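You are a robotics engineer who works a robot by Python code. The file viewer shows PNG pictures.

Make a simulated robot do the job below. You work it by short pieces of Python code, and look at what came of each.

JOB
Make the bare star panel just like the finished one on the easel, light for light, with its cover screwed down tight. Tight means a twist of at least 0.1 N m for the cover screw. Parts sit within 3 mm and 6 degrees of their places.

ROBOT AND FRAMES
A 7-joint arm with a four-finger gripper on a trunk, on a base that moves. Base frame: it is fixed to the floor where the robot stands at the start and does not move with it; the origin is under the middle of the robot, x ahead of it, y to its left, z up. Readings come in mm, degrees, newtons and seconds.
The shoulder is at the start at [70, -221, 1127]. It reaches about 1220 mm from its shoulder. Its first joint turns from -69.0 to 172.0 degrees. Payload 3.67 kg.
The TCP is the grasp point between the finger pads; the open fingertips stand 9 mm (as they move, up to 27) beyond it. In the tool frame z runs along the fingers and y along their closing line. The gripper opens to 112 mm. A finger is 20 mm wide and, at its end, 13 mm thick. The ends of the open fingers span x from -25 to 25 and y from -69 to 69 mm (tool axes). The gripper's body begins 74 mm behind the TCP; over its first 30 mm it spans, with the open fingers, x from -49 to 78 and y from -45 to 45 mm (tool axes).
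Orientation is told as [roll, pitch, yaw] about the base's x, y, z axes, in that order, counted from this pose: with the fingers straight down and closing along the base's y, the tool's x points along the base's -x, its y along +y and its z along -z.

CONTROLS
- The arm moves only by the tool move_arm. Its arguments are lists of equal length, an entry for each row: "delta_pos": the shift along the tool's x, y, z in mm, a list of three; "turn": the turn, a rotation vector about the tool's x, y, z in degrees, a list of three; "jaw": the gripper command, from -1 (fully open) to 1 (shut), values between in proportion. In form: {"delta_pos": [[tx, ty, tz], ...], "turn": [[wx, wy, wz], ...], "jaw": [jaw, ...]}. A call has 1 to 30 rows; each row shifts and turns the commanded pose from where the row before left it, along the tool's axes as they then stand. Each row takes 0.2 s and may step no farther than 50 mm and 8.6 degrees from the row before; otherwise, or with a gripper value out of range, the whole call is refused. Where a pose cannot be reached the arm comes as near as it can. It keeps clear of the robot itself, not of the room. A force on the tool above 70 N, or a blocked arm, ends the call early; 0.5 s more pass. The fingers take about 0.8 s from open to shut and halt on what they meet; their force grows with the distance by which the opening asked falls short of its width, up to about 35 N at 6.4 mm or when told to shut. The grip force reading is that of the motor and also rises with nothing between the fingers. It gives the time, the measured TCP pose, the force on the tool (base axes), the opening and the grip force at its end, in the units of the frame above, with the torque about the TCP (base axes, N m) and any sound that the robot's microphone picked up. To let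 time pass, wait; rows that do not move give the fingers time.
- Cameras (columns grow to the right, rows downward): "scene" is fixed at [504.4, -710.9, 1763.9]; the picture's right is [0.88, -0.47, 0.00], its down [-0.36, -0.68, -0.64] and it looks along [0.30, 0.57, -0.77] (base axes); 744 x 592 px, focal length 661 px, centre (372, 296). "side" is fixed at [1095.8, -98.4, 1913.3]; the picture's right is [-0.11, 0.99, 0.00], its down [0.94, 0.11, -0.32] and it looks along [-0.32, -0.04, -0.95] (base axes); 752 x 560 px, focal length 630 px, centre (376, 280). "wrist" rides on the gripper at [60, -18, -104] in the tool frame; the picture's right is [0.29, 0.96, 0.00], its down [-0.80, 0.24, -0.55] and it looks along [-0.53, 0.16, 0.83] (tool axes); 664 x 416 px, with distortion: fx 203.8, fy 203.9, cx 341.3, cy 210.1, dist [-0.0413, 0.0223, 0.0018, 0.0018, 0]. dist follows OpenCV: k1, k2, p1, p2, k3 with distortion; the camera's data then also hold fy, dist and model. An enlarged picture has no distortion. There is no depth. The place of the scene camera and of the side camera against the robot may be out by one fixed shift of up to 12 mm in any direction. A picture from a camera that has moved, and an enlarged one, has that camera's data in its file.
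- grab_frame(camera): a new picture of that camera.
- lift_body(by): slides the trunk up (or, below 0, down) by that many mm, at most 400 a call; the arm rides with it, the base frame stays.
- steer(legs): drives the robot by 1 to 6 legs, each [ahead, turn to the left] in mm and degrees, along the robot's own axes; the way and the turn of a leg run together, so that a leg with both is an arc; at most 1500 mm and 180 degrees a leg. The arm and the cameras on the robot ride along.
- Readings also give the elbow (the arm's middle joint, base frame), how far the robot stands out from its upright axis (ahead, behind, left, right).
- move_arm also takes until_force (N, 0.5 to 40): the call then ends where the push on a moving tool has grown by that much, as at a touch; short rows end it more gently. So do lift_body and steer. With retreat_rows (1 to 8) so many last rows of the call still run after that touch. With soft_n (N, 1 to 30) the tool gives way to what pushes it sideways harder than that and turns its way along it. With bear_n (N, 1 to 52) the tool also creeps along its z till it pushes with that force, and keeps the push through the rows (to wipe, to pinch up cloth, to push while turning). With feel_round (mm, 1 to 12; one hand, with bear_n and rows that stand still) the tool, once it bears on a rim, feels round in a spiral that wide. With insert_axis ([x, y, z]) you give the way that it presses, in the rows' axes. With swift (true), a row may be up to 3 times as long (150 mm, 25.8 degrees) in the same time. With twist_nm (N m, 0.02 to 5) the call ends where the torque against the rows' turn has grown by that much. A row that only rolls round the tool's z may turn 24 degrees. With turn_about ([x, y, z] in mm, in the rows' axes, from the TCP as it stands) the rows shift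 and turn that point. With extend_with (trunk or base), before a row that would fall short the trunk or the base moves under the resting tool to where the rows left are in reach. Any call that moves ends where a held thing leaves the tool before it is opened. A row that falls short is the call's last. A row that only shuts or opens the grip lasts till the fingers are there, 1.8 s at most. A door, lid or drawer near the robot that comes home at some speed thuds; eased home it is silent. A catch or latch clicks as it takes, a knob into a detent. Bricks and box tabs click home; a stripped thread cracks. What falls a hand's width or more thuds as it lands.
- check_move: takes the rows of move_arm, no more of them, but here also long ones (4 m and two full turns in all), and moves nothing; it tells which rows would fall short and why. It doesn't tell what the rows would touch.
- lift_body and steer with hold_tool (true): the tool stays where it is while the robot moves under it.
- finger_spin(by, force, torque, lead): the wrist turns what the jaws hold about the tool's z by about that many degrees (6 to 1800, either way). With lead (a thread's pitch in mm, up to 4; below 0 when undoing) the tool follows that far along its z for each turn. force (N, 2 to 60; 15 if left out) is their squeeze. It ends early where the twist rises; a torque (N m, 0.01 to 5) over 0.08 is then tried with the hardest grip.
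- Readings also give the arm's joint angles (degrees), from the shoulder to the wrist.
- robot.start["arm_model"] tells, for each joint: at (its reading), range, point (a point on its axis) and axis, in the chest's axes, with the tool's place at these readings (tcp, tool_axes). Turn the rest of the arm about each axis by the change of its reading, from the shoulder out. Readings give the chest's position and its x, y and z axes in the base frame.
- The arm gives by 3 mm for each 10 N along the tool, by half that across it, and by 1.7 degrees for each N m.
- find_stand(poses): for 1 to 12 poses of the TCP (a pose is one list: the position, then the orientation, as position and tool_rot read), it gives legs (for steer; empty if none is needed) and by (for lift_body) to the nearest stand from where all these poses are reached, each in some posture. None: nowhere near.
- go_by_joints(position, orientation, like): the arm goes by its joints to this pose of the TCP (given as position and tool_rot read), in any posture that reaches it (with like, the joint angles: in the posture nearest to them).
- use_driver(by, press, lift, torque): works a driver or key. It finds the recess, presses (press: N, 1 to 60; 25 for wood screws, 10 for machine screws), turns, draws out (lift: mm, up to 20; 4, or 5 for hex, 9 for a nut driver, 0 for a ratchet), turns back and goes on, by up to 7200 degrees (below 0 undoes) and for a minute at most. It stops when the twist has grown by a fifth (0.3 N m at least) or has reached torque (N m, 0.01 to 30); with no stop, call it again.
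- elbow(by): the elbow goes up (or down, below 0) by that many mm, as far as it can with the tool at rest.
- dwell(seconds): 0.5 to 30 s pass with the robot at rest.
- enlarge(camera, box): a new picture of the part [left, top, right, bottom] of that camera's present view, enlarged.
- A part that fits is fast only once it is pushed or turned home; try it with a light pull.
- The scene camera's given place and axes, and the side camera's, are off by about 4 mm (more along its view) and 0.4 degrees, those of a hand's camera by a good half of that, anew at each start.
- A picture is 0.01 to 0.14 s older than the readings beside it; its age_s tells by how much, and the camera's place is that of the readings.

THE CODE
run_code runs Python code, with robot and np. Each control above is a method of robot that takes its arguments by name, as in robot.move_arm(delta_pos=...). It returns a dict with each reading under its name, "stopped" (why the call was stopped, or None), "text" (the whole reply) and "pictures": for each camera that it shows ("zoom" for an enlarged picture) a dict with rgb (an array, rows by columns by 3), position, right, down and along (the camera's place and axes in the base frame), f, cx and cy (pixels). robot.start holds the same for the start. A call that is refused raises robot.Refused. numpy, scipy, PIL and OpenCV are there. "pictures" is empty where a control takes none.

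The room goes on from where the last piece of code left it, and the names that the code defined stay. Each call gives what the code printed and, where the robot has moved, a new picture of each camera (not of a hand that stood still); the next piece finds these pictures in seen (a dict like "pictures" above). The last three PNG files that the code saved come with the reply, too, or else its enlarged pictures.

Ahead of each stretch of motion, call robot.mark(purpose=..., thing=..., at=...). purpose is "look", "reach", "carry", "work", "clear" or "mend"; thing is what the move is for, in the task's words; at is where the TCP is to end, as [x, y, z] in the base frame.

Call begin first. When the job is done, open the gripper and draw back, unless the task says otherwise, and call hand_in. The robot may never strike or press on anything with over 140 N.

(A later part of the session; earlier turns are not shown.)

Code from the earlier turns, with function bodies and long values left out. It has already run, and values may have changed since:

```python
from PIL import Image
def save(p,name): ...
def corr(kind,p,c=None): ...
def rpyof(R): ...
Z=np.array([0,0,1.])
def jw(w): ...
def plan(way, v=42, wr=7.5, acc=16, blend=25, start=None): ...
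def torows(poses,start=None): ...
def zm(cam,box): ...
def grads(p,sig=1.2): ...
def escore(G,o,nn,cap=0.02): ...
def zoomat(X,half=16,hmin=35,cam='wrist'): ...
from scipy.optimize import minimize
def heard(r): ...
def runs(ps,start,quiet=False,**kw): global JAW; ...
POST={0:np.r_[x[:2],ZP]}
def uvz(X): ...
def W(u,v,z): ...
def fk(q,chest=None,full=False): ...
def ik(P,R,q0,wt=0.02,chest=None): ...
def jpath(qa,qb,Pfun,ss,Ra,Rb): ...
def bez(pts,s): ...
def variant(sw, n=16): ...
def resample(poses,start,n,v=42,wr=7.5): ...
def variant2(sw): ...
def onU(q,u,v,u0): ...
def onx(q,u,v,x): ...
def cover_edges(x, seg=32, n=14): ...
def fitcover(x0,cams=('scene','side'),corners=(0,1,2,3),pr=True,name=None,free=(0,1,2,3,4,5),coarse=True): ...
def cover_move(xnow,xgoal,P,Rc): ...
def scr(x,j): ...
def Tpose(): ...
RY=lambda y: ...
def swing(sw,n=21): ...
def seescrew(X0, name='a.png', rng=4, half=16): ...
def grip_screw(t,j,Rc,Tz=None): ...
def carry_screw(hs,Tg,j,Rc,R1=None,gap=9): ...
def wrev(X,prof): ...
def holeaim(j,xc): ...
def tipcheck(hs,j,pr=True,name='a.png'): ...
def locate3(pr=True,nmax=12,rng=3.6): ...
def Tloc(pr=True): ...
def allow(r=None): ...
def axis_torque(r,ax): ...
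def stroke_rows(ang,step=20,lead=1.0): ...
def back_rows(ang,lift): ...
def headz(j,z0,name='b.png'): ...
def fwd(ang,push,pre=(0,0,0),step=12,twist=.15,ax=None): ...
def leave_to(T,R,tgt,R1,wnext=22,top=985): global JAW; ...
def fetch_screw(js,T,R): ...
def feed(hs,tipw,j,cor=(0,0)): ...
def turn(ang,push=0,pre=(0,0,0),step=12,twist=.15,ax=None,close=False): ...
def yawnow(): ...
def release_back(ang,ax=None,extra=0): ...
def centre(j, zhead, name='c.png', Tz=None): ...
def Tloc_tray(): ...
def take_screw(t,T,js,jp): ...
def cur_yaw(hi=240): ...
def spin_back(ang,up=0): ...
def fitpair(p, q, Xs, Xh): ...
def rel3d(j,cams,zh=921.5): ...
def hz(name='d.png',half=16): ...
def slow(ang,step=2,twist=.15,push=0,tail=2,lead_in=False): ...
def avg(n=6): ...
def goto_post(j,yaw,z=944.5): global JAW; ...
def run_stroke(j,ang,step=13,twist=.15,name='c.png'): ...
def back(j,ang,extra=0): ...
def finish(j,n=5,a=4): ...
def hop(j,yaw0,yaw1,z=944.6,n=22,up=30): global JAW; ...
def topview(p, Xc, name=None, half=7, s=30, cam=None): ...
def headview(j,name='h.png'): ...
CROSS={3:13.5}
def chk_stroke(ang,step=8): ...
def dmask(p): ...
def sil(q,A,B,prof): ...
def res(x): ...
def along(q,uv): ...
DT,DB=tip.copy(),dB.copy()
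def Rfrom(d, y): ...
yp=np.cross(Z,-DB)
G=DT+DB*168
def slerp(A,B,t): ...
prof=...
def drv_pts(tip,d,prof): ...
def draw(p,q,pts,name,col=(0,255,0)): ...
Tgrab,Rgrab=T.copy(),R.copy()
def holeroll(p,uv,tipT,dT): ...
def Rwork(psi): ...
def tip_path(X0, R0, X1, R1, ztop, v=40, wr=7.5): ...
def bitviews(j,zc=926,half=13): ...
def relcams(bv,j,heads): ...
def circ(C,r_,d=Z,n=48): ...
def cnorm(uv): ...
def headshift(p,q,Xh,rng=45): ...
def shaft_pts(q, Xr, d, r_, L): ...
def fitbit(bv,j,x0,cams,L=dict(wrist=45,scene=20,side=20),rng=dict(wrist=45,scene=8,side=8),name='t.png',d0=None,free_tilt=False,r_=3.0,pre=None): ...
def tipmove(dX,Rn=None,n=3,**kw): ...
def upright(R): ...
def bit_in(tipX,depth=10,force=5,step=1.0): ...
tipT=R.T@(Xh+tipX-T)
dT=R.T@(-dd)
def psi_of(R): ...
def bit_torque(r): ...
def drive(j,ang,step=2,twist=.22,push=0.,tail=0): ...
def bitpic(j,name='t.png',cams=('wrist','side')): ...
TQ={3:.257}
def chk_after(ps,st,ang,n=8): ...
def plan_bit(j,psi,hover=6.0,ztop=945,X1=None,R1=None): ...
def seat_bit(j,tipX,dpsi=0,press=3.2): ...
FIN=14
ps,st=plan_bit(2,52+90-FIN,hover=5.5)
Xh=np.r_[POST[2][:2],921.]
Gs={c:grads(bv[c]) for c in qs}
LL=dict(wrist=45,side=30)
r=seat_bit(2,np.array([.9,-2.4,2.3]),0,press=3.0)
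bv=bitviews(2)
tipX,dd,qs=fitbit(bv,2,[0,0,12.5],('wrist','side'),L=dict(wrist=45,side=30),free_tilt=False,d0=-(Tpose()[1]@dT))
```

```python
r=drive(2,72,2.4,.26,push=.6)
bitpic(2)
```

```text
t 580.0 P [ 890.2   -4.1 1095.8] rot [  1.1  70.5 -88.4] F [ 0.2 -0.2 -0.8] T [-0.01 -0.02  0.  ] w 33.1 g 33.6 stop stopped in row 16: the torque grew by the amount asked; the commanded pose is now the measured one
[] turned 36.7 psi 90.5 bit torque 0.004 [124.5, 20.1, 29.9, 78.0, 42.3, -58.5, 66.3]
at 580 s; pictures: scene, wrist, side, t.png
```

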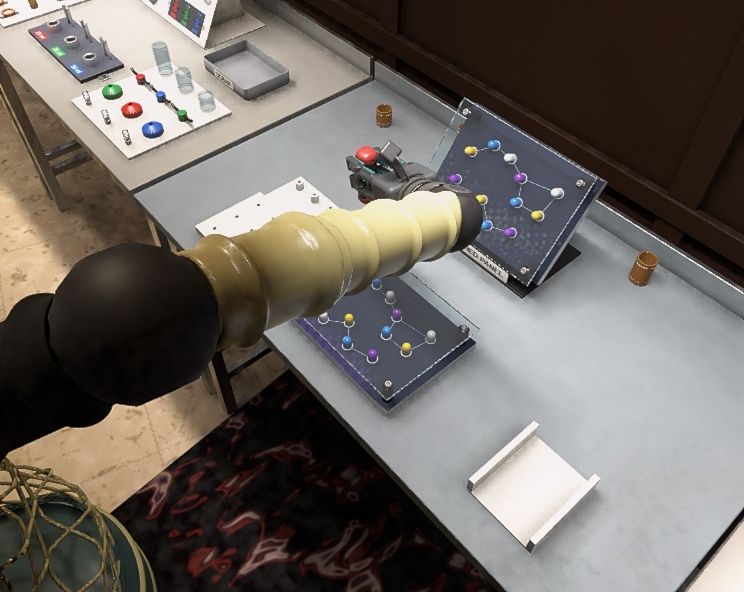

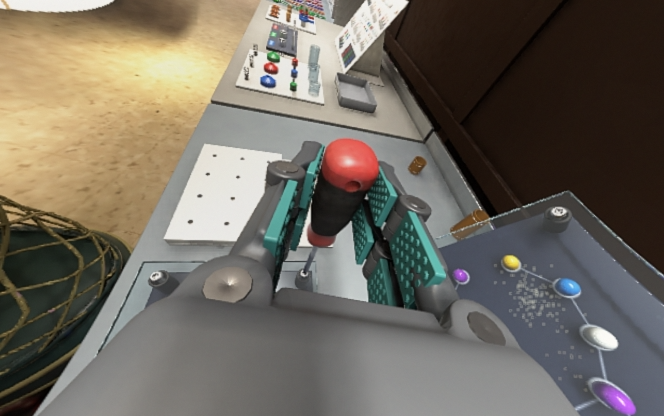

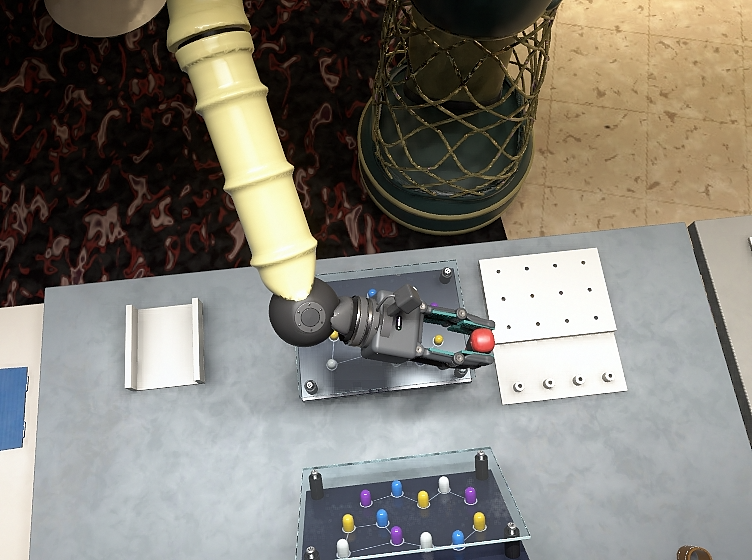

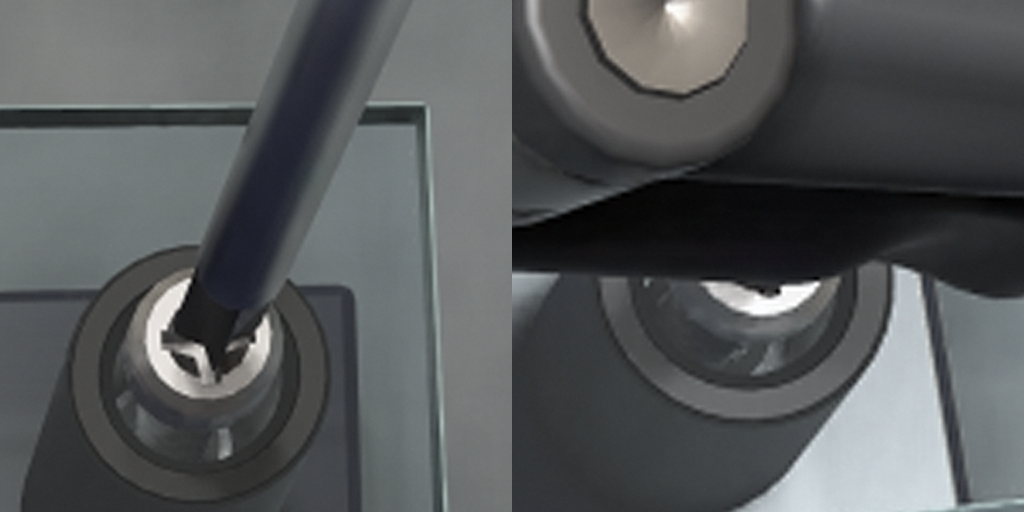

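```python
TQ[2]=.26
ps,st=plan_bit(1,68,hover=5.5)
T,R=Tpose();ps=tip_path(T+R@tipT,R,np.r_[POST[1][:2],926.5],Rwork(68),945,v=42,wr=8.2);st=(T,R)
ck=chk_after(ps,st,85);print(ck)
robot.mark(purpose='carry',thing='screwdriver',at=ps[-1][0].tolist())
r=runs(ps,st);print(r['joint angles'],heard(r))
bv=bitviews(1)
for c in bv: save(bv[c],'b_%s.png'%c)
print('by readings',Tpose()[0]+Tpose()[1]@tipT-np.r_[POST[1][:2],921])
```

```text
every row is in reach
t 584.2 P [ 780.4 -277.4 1098.2] rot [   1.    69.8 -111.1] F [ 0.2  0.3 -0.9] T [-0.04  0.02 -0.04] w 33.1 g 32.9 stop None
[146.7, 45.4, 11.5, 102.9, 39.2, -43.9, 62.9] []
by readings [1.75 0.72 4.15]
at 584 s; pictures: scene, wrist, side, b_wrist.png, b_scene.png, b_side.png
```

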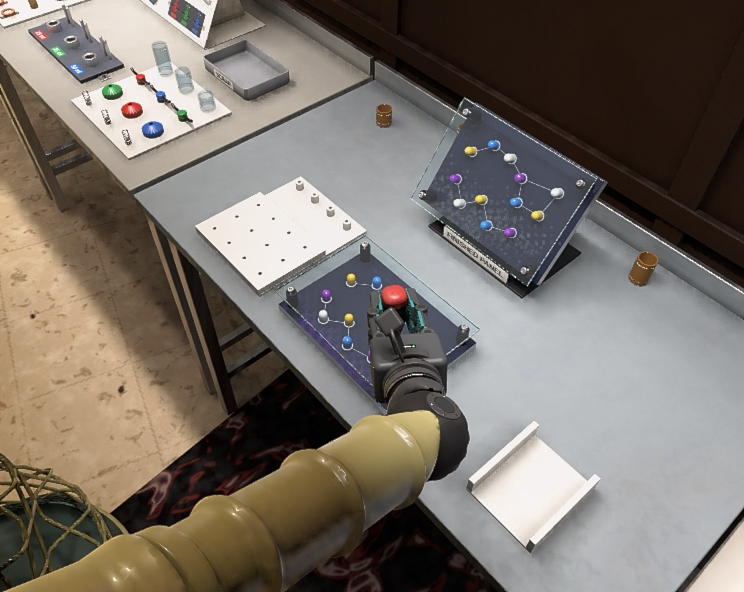

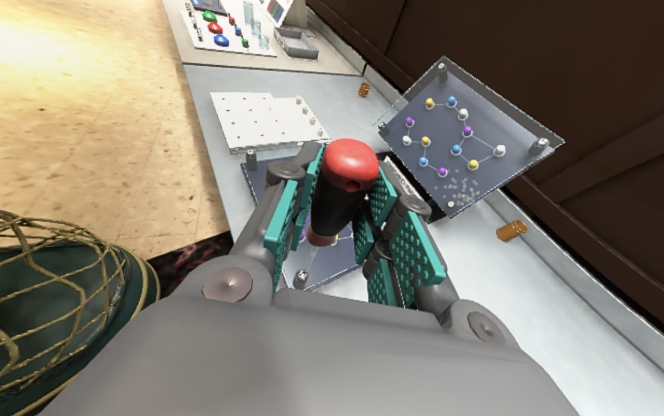

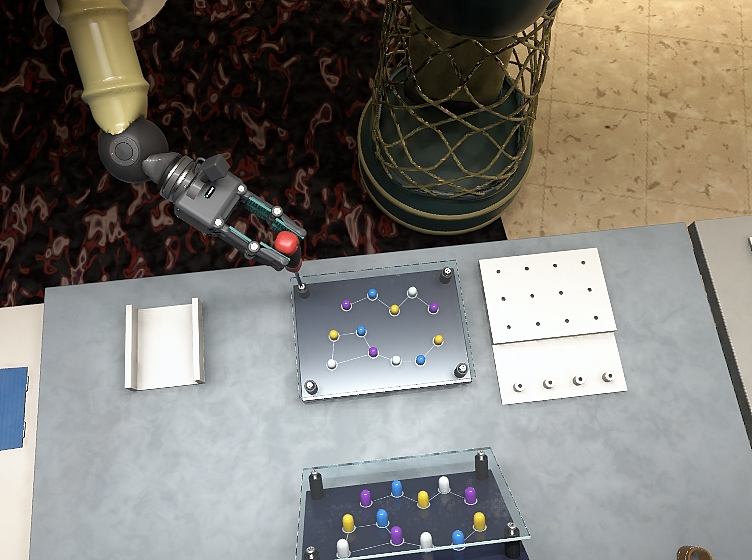

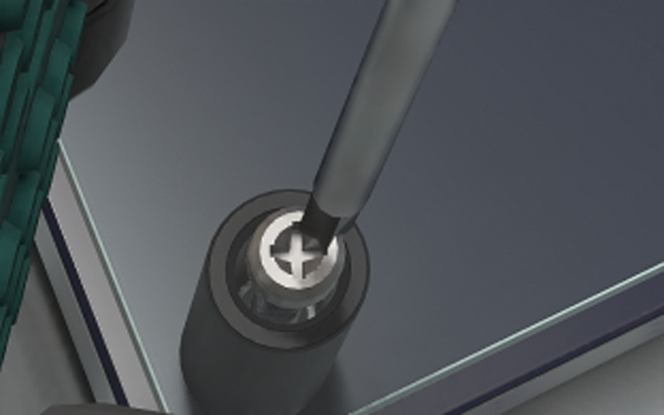

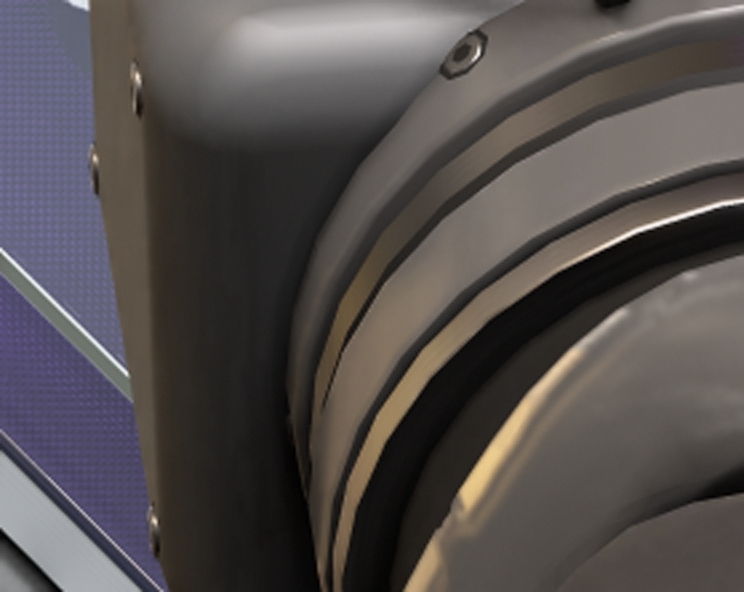

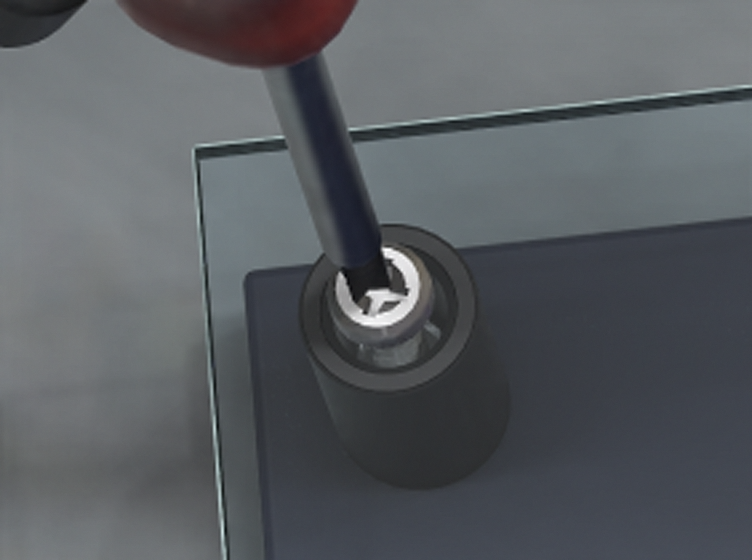

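```python
tipX,dd,qs=fitbit(bv,1,[1.7,0,19.5],('wrist','side'),L=dict(wrist=45,side=35),free_tilt=False,pre=dict(wrist=(297,250)),d0=-(Tpose()[1]@dT))
```

```text
wrist head at [299.  249.2] 0.65
side head at [377.5 286.2] 0.66
ring [ 1.54 -0.18 19.9 ] score 0.64 tip off head [ 1.5 -0.2  4.6] dir [0. 0. 1.]
at 584 s; pictures: t.png
```

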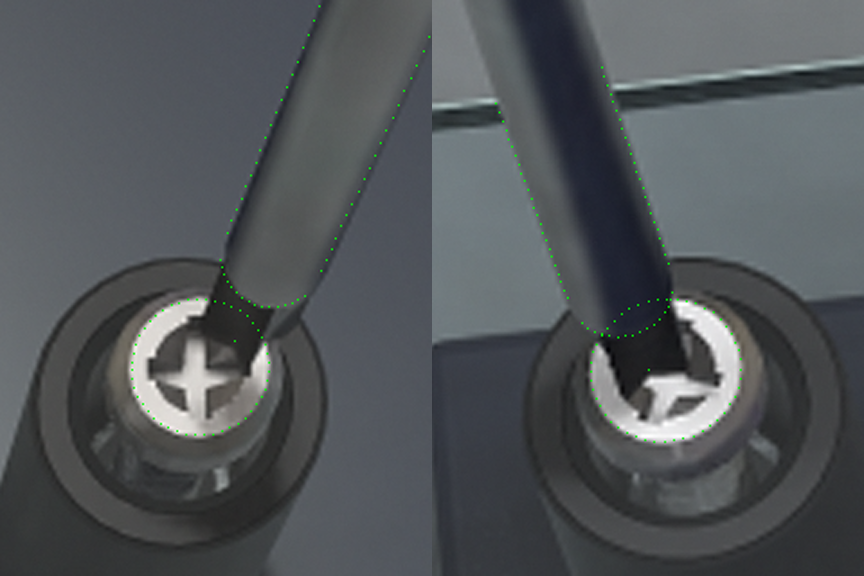

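```python
r=seat_bit(1,tipX,0,press=3.3)
bv=bitviews(1)
tipX,dd,qs=fitbit(bv,1,[0,0,12.5],('wrist','side'),L=dict(wrist=45,side=35),free_tilt=False,d0=-(Tpose()[1]@dT))
print('by readings',Tpose()[0]+Tpose()[1]@tipT-np.r_[POST[1][:2],921])
```

```text
t 586.1 P [ 779.9 -277.  1091.4] rot [   1.    70.1 -111.2] F [-1.  -1.2  7.5] T [ 0.05  0.06 -0.05] w 33.1 g 33.2 stop None
['mean force: [-0.45, -0.29, 7.91]'] [] tip moved [-0.7  -0.31 -7.58] torque -0.059
wrist head at [311.1 267.7] 0.53
side head at [377.7 286.7] 0.64
ring [-0.04 -0.03 11.88] score 0.63 tip off head [-0.08 -0.02 -3.42] dir [ 0. -0.  1.]
by readings [ 1.05  0.41 -3.43]
at 586 s; pictures: scene, wrist, side, t.png
```

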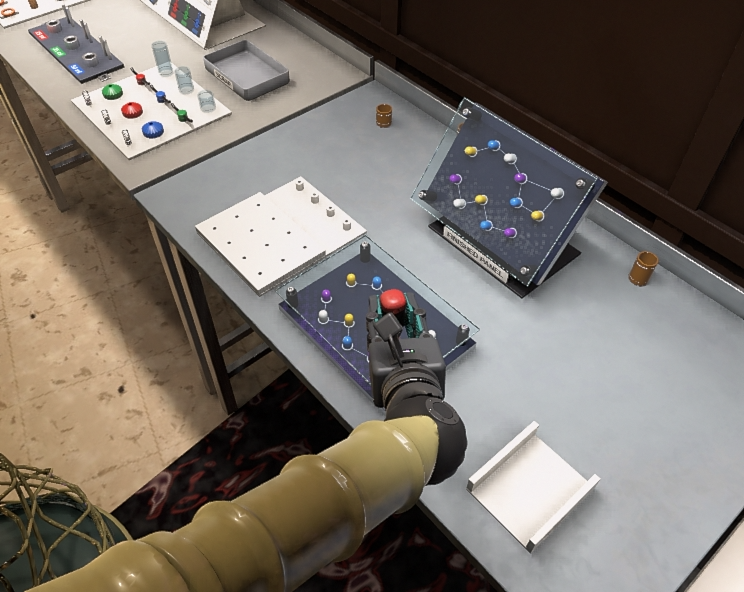

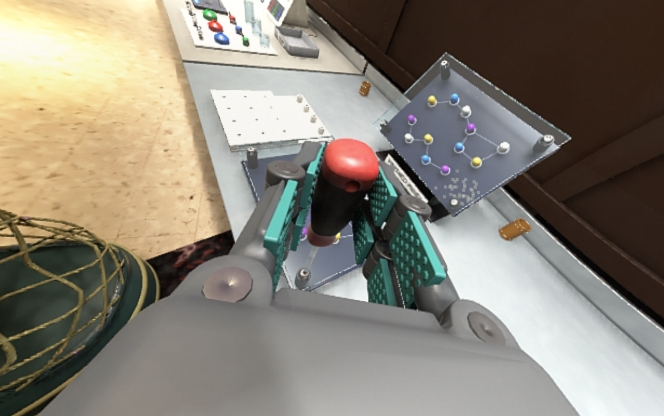

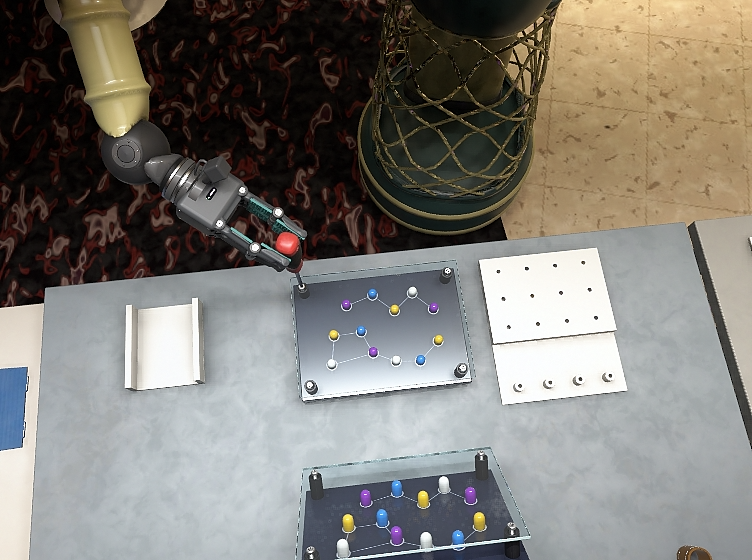

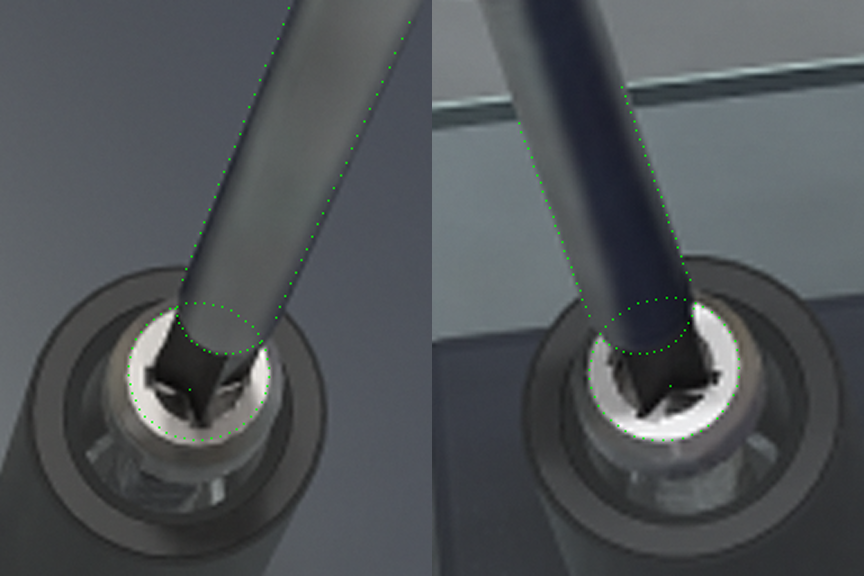

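```python
r=drive(1,72,2.4,.28,push=.6)
bitpic(1)
```

```text
t 594.5 P [ 767.1 -267.1 1094. ] rot [   1.5   70.5 -161.4] F [ 0.3  0.9 -0.9] T [0.01 0.02 0.01] w 33.1 g 33.4 stop stopped in row 22: the torque grew by the amount asked; the commanded pose is now the measured one
[] turned 50.9 psi 17.0 bit torque -0.005 [123.0, 68.7, 57.5, 127.2, 30.1, 38.2, 77.0]
at 595 s; pictures: scene, wrist, side, t.png
```

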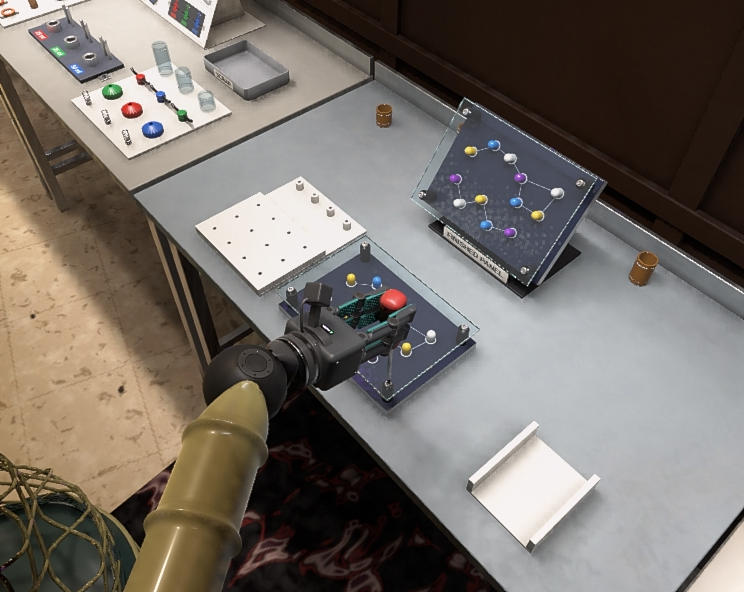

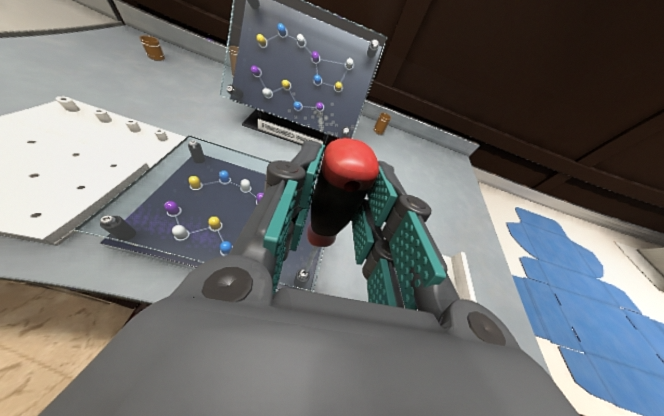

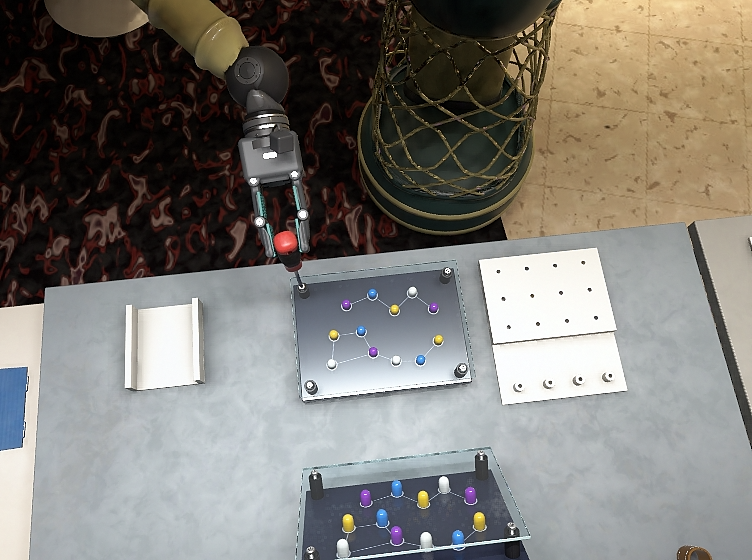

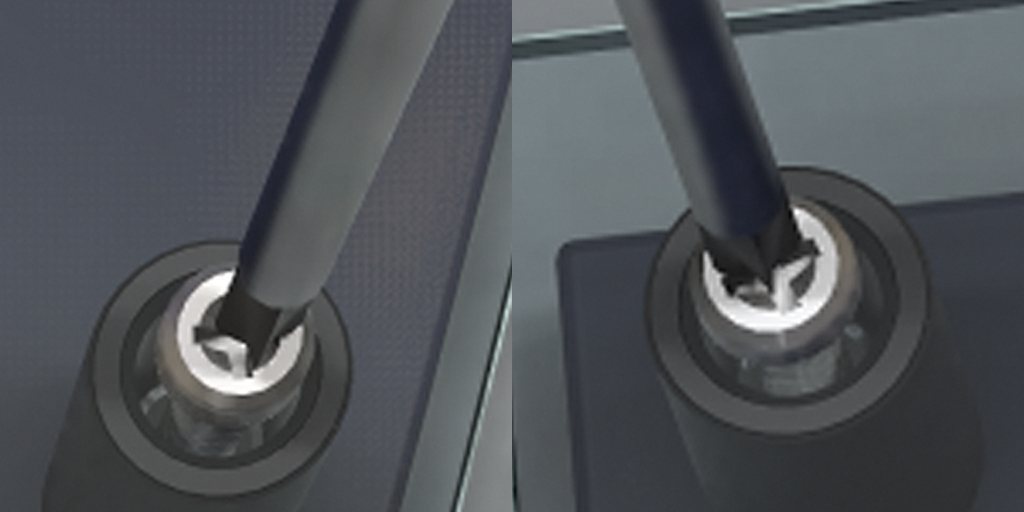

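```python
TQ[1]=.25
T,R=Tpose()
yv=np.array([0,1.,0]);yv-=dT*(dT@yv);yv/=np.linalg.norm(yv)
y_=yp/np.linalg.norm(yp)
Rput=np.c_[-DB,y_,np.cross(-DB,y_)]@np.c_[dT,yv,np.cross(dT,yv)].T
Tput=DT-Rput@tipT;print(rpyof(Rput),Tput,Tgrab,'corner',(Tput+Rput@np.array([25,0,24.3]))[2],(Tgrab+Rgrab@np.array([25,0,24.3]))[2])
ps=tip_path(T+R@tipT,R,DT+Z*8,Rput,945,v=42,wr=8.0)
for P_,R_,j_ in ps: print(np.round(uvz(P_)),np.round(uvz(P_+R_@tipT)),'cam',np.round(uvz(P_+R_@np.array([80,-18,-104]))),'wrist',np.round(uvz(P_+R_@np.array([0,0,-240]))))
rows=torows(ps,(T,R));print(len(ps),np.linalg.norm(rows['turn'],axis=1).max(),np.linalg.norm(rows['delta_pos'],axis=1).max())
print(robot.check_move(**rows)['text'])
```

```text
[  0.02 -17.27 -69.06] [1039.17 -348.73  894.27] [1039.96 -348.18  892.2 ] corner 863.648220208749 861.7916915937866
[ 689. -433. 1100.] [ 708. -432.  927.] cam [ 617. -419. 1210.] wrist [ 464. -449. 1181.]
[ 689. -433. 1113.] [ 708. -432.  939.] cam [ 617. -419. 1223.] wrist [ 464. -449. 1193.]
[ 692. -434. 1119.] [ 709. -433.  945.] cam [ 620. -420. 1229.] wrist [ 467. -451. 1201.]
[ 700. -436. 1119.] [ 714. -439.  945.] cam [ 630. -421. 1230.] wrist [ 477. -456. 1206.]
[ 712. -439. 1119.] [ 721. -448.  945.] cam [ 645. -422. 1232.] wrist [ 493. -464. 1214.]
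[ 730. -443. 1118.] [ 732. -462.  945.] cam [ 667. -423. 1233.] wrist [ 517. -474. 1224.]
[ 751. -447. 1117.] [ 745. -479.  945.] cam [ 694. -424. 1233.] wrist [ 547. -485. 1237.]
[ 774. -452. 1113.] [ 760. -497.  945.] cam [ 721. -424. 1231.] wrist [ 580. -494. 1249.]
[ 794. -456. 1108.] [ 774. -515.  945.] cam [ 747. -423. 1227.] wrist [ 613. -502. 1258.]
[ 814. -461. 1102.] [ 789. -533.  945.] cam [ 771. -421. 1221.] wrist [ 646. -507. 1266.]
[ 832. -465. 1094.] [ 803. -552.  945.] cam [ 794. -420. 1212.] wrist [ 678. -511. 1272.]
[ 849. -470. 1085.] [ 818. -570.  945.] cam [ 814. -419. 1202.] wrist [ 709. -513. 1276.]
[ 864. -476. 1075.] [ 832. -588.  945.] cam [ 832. -418. 1190.] wrist [ 739. -513. 1277.]
[ 877. -483. 1064.] [ 847. -606.  945.] cam [ 848. -418. 1176.] wrist [ 768. -513. 1276.]
[ 889. -490. 1053.] [ 861. -625.  945.] cam [ 862. -420. 1161.] wrist [ 795. -511. 1272.]
[ 899. -499. 1040.] [ 876. -643.  945.] cam [ 873. -422. 1145.] wrist [ 821. -509. 1267.]
[ 908. -509. 1028.] [ 890. -661.  945.] cam [ 883. -426. 1128.] wrist [ 844. -507. 1259.]
[ 916. -520. 1015.] [ 905. -679.  945.] cam [ 890. -432. 1110.] wrist [ 865. -505. 1249.]
[ 922. -533. 1002.] [ 919. -698.  945.] cam [ 895. -440. 1092.] wrist [ 885. -504. 1237.]
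[ 927. -546.  987.] [ 932. -715.  942.] cam [ 899. -449. 1072.] wrist [ 901. -503. 1222.]
[ 931. -558.  966.] [ 943. -728.  930.] cam [ 900. -457. 1047.] wrist [ 912. -502. 1199.]
[ 933. -566.  942.] [ 950. -737.  912.] cam [ 901. -464. 1020.] wrist [ 919. -503. 1173.]
[ 934. -572.  921.] [ 955. -743.  894.] cam [ 901. -468.  997.] wrist [ 923. -503. 1151.]
[ 934. -574.  907.] [ 956. -745.  881.] cam [ 901. -470.  982.] wrist [ 924. -503. 1136.]
[ 934. -574.  902.] [ 956. -745.  877.] cam [ 901. -470.  978.] wrist [ 924. -503. 1131.]
25 7.0291696542239315 25.552278705999683
every row is in reach
at 595 s; pictures: scene, wrist, side
```

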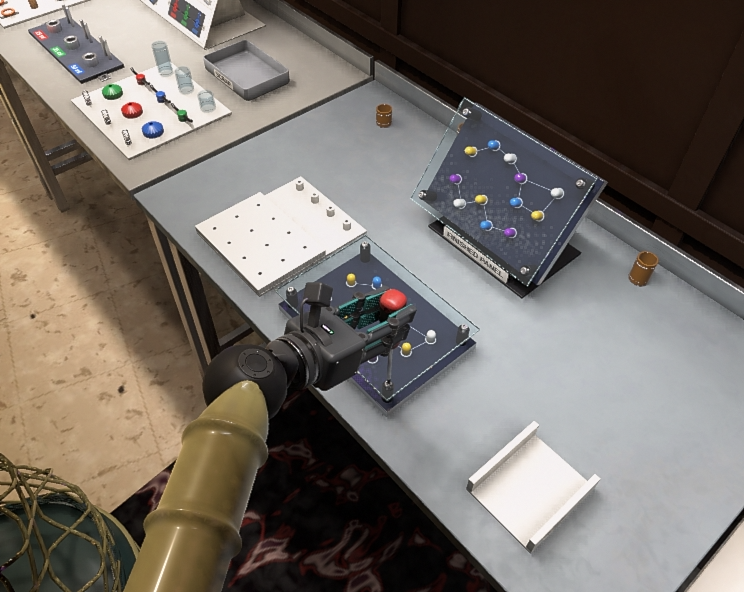

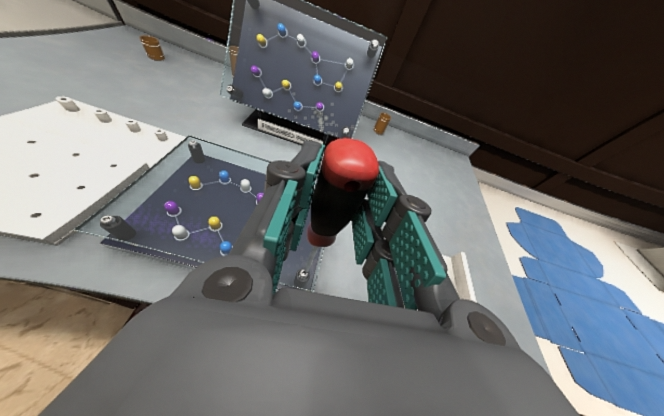

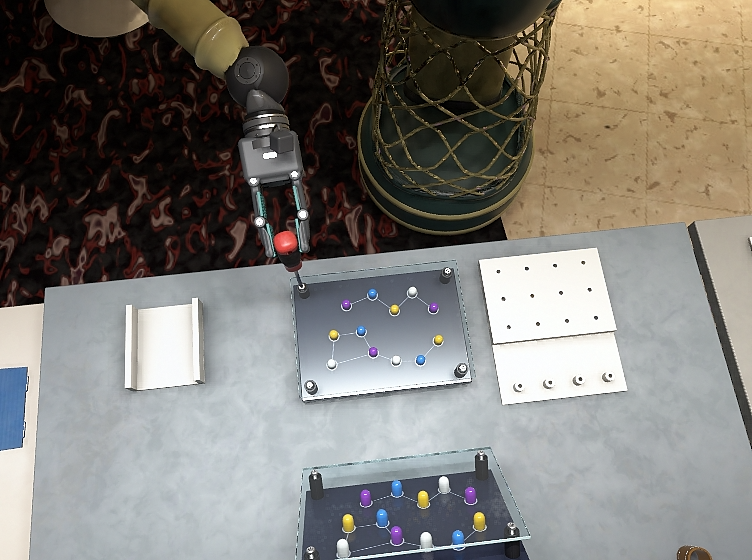

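```python
ims=[]
for j in (0,2,3):
    print(j,rel3d(j,('scene','side'),921.))
    ims.append(np.array(Image.open('t.png')))
ims2=[]
for j in range(4):
    p=zoomat(np.r_[POST[j][:2],905],26,hmin=10,cam='scene');a=np.asarray(p['rgb']).astype(np.uint8);ims2.append(a[:,190:554])
Image.fromarray(np.hstack(ims2)).save('t2.png')
```

```text
screw 0 head top from spacer top [-0.53  0.09  7.79]
0 (array([-0.53,  0.09,  7.79]), array([[[107, 106, 103],
        [108, 106, 104],
        [108, 106, 104],
        ...,
        [101, 111, 112],
        [ 81,  89,  90],
        [ 74,  83,  83]],

       [[107, 106, 103],
        [107, 106, 103],
        [108, 106, 104],
        ...,
        [111, 120, 122],
        [ 84,  93,  94],
        [ 70,  78,  79]],

       [[107, 105, 103],
        [107, 106, 103],
        [108, 106, 103],
        ...,
        [116, 125, 128],
        [ 86,  95,  96],
        [ 67,  75,  76]],

       ...,

       [[137, 139, 139],
        [137, 138, 139],
        [137, 138, 139],
        ...,
        [128, 135, 137],
        [128, 135, 137],
        [129, 135, 138]],

       [[137, 139, 139],
        [137, 139, 139],
        [137, 138, 139],
        ...,
        [128, 136, 138],
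        [127, 135, 137],
        [128, 135, 137]],

       [[137, 139, 139],
        [137, 139, 139],
        [137, 139, 139],
        ...,
        [128, 135, 137],
        [127, 135, 137],
        [129, 136, 138]]], shape=(260, 520, 3), dtype=uint8))
screw 2 head top from spacer top [-0.4  -0.2   7.84]
2 (array([-0.4 , -0.2 ,  7.84]), array([[[239, 232, 225],
        [239, 233, 226],
        [240, 233, 226],
        ...,
        [165, 172, 175],
        [165, 172, 175],
        [165, 173, 175]],

       [[239, 233, 225],
        [239, 232, 225],
        [239, 232, 226],
        ...,
        [165, 172, 175],
        [165, 173, 176],
        [165, 173, 176]],

       [[238, 233, 225],
        [237, 232, 225],
        [238, 232, 225],
        ...,
        [165, 172, 176],
        [164, 172, 175],
        [165, 173, 176]],

       ...,

       [[146, 153, 156],
        [146, 153, 157],
        [146, 153, 157],
        ...,
        [176, 187, 189],
        [183, 194, 196],
        [189, 201, 203]],

       [[146, 153, 156],
        [146, 153, 157],
        [146, 153, 157],
        ...,
        [202, 215, 217],
        [202, 215, 216],
        [201, 214, 217]],

       [[146, 152, 156],
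        [145, 152, 156],
        [146, 153, 157],
        ...,
        [207, 220, 221],
        [202, 215, 217],
        [196, 209, 211]]], shape=(260, 520, 3), dtype=uint8))
screw 3 head top from spacer top [-0.05 -0.33  7.69]
3 (array([-0.05, -0.33,  7.69]), array([[[168, 175, 180],
        [168, 175, 179],
        [168, 176, 180],
        ...,
        [188, 195, 202],
        [187, 194, 201],
        [189, 196, 202]],

       [[168, 175, 180],
        [168, 175, 180],
        [169, 176, 180],
        ...,
        [188, 195, 202],
        [188, 195, 202],
        [189, 195, 202]],

       [[168, 176, 181],
        [168, 176, 181],
        [169, 176, 181],
        ...,
        [188, 195, 202],
        [188, 195, 202],
        [188, 195, 202]],

       ...,

       [[ 87,  90,  99],
        [ 88,  90, 100],
        [ 89,  91, 101],
        ...,
        [204, 212, 217],
        [206, 213, 219],
        [207, 214, 220]],

       [[ 87,  90,  99],
        [ 88,  90,  99],
        [ 88,  90,  99],
        ...,
        [205, 213, 219],
        [208, 216, 221],
        [209, 216, 222]],

       [[ 88,  90,  99],
        [ 88,  90,  98],
        [ 88,  90,  99],
        ...,
        [208, 216, 222],
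        [210, 218, 223],
        [211, 219, 224]]], shape=(260, 520, 3), dtype=uint8))
at 595 s; pictures: t.png, t2.png
```

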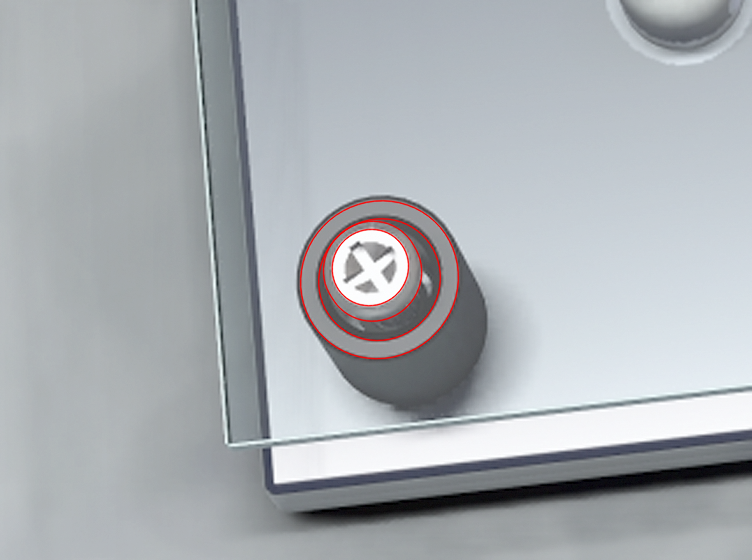

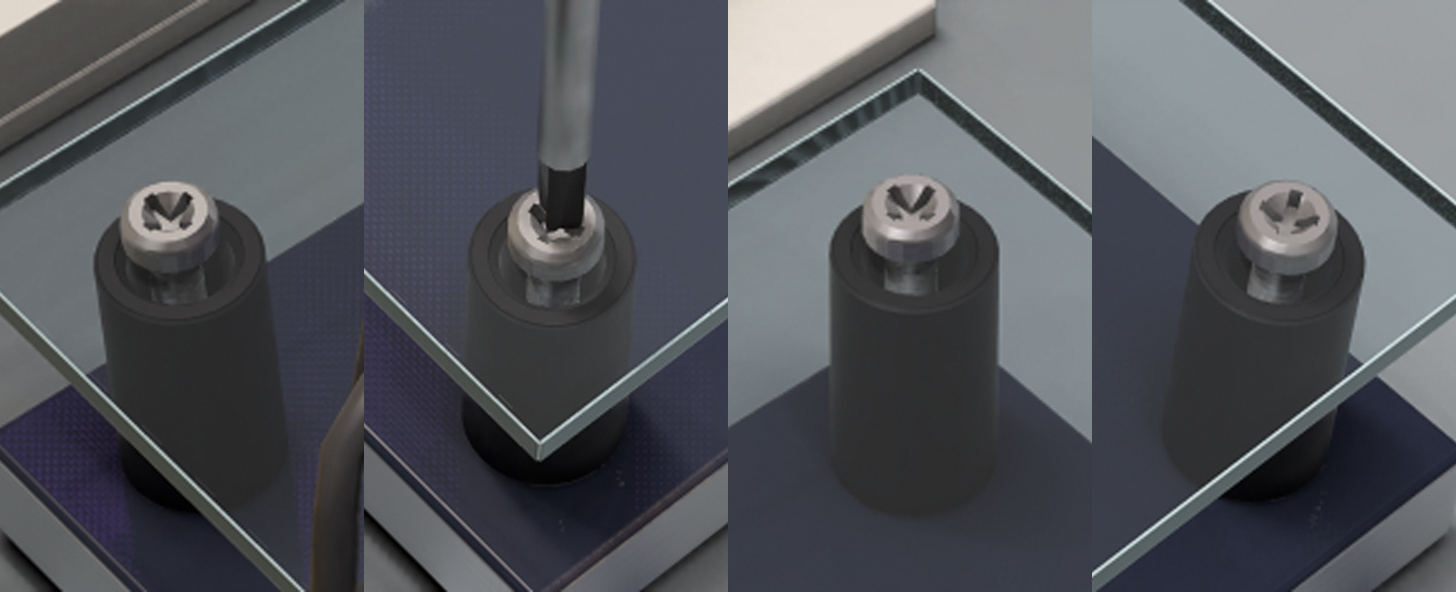

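```python
robot.mark(purpose='carry',thing='screwdriver',at=Tput.tolist())
r=runs(ps,(T,R));print(heard(r),r['joint angles'])
T,R=Tpose();Xt=T+R@tipT;print('tip',Xt-DT,'grip point',Xt-R@dT*168-(DT+DB*168),'dir',-(R@dT),DB)
p=zoomat(G,60,cam='scene');draw(p,corr('scene',p),drv_pts(Xt,-(R@dT),prof),'t.png')
```

```text
t 600.7 P [1041.1 -349.2  904. ] rot [  0.1 -17.2 -69.2] F [-0.5  0.  -1.4] T [ 0.04  0.01 -0.03] w 33.1 g 32.8 stop None
[] [104.3, 20.7, 46.7, 46.4, 109.2, 72.8, -90.6]
tip [ 2.22 -0.66  8.85] grip point [ 2.4  -0.59  8.88] dir [-0.35  0.94  0.05] [-0.35  0.94  0.05]
at 601 s; pictures: scene, wrist, side, t.png
```

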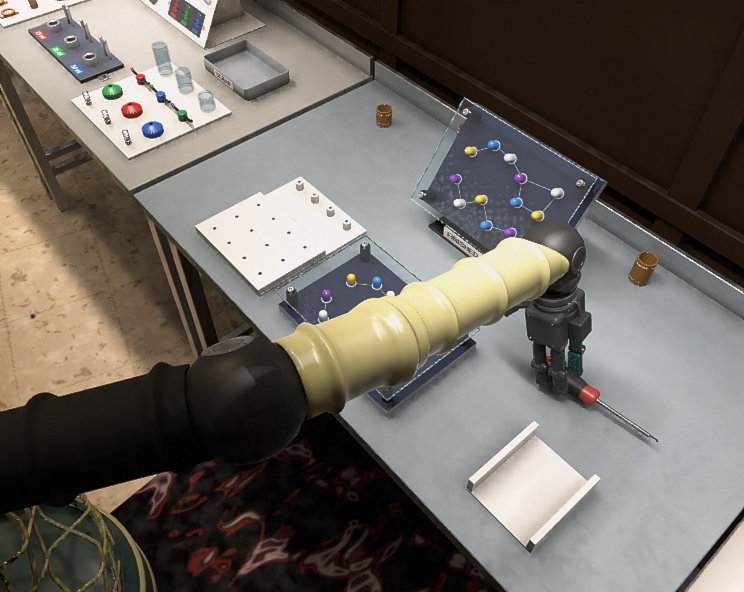

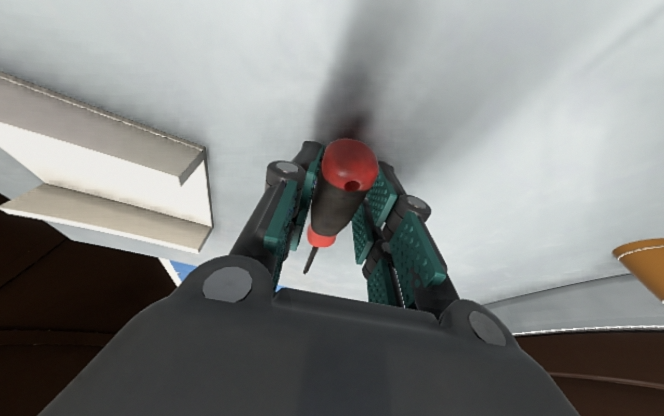

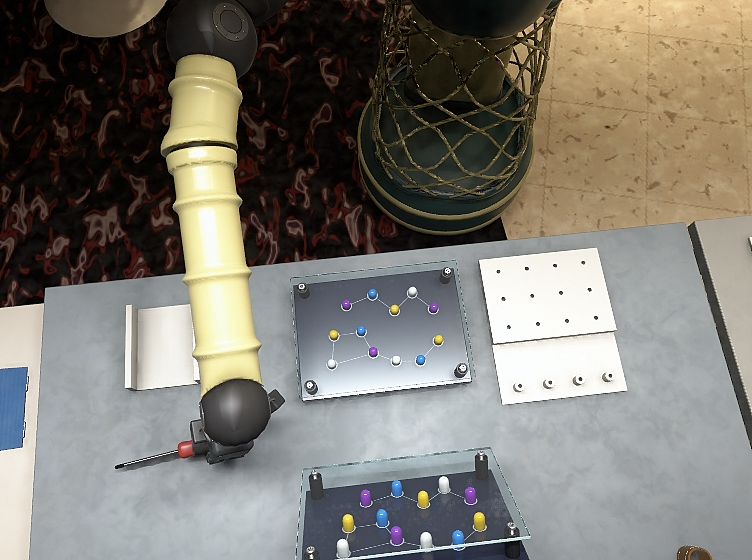

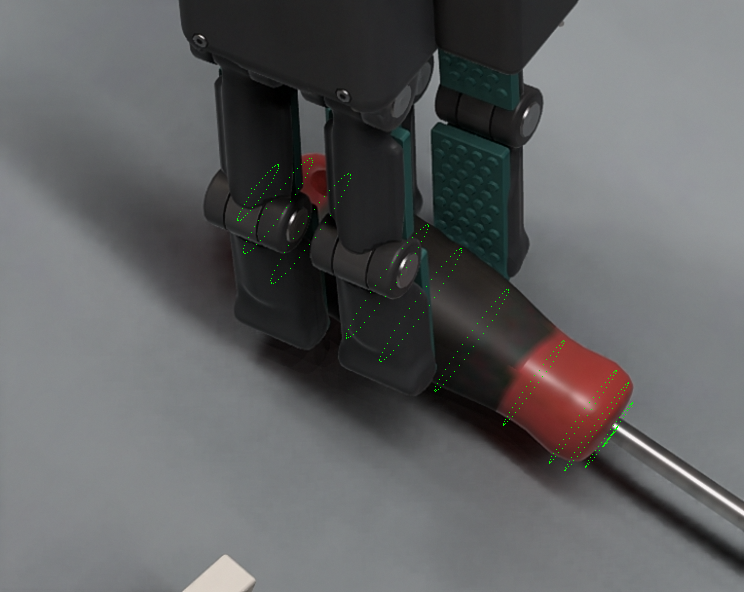

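```python
ps=[(T+np.array([-2,.5,0])*min(1,-z/6)+Z*z,R,1) for z in (-3,-6.5,-9,-10.5,-11.3,-11.3,-11.3)]
r=runs(ps,(T,R));print([l for l in r['text'].split('\n') if 'mean' in l],heard(r),Tpose()[0]-T)
p=zoomat(G,60,cam='scene');draw(p,corr('scene',p),drv_pts(DT,DB,prof),'t.png')
```

```text
t 602.2 P [1036.8 -349.8  893.8] rot [  0.1 -17.2 -69.2] F [-0.6 -0.4  1. ] T [ 0.03 -0.01  0.  ] w 33.1 g 33.3 stop None
['mean force: [0.13, -0.42, 0.23]'] [] [ -3.87  -0.23 -10.18]
at 602 s; pictures: scene, wrist, side, t.png
```

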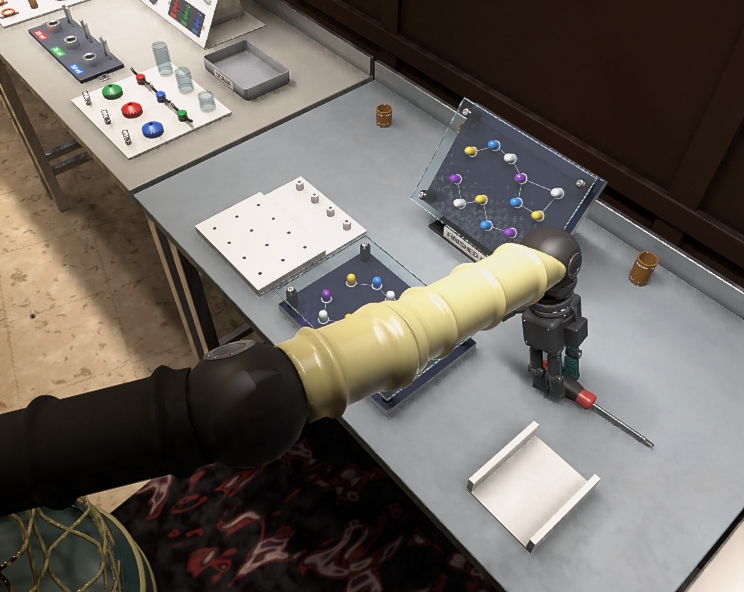

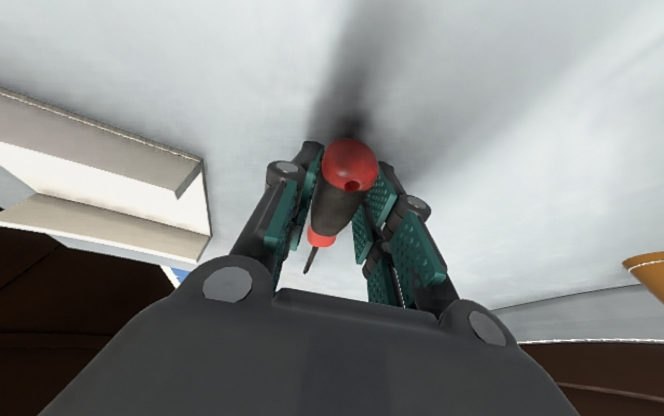

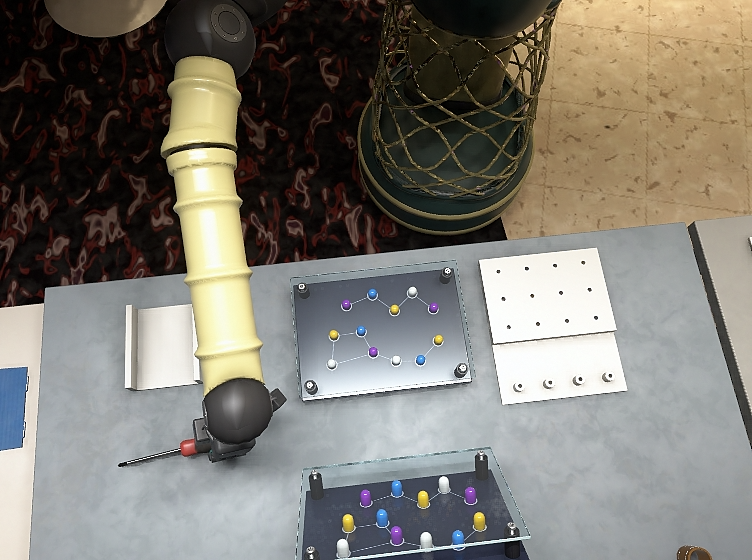

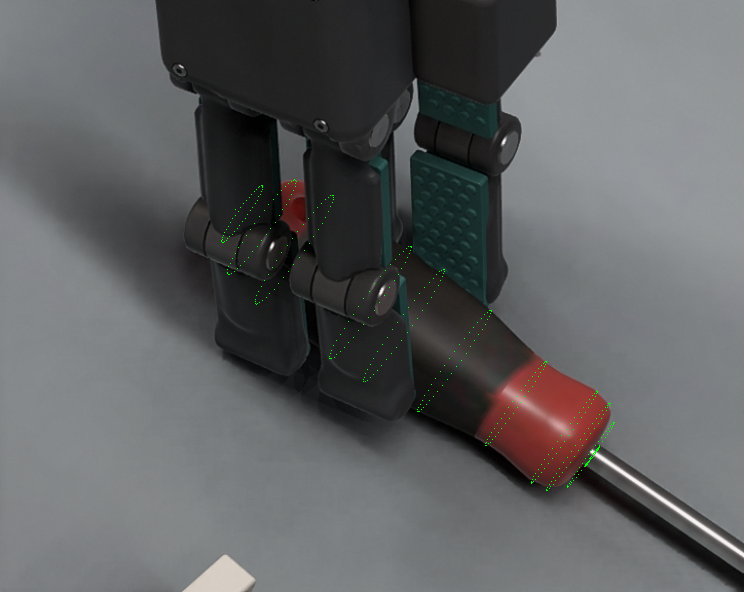

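```python
T,R=Tpose();Tend=np.array([900.,-440,1060])
robot.mark(purpose='clear',thing='screwdriver',at=Tend.tolist())
JAW=jw(56)
ps=[(T,R,jw(38)),(T,R,jw(56))]+plan([(T-R[:,2]*75,R,jw(62)),(Tend,R,-1)],start=(T,R),v=40,acc=12,blend=25)
print(robot.check_move(**torows(ps,(T,R)))['text'])
r=runs(ps,(T,R));print(heard(r))
pS2=zm('scene',[520,340,670,460]);draw(pS2,corr('scene',pS2),drv_pts(DT,DB,prof),'t.png')
save(zm('scene',[265,85,615,415]),'t2.png')
save(zm('side',[275,250,545,560]),'t3.png')
```

```text
every row is in reach
t 605.7 P [ 900.3 -439.1 1060.4] rot [  0.2 -17.3 -69.2] F [-0.2 -0.1  0.5] T [-0.05 -0.06 -0.05] w 110.4 g 0.0 stop None
[]
at 606 s; pictures: scene, wrist, side, t.png, t2.png, t3.png
```

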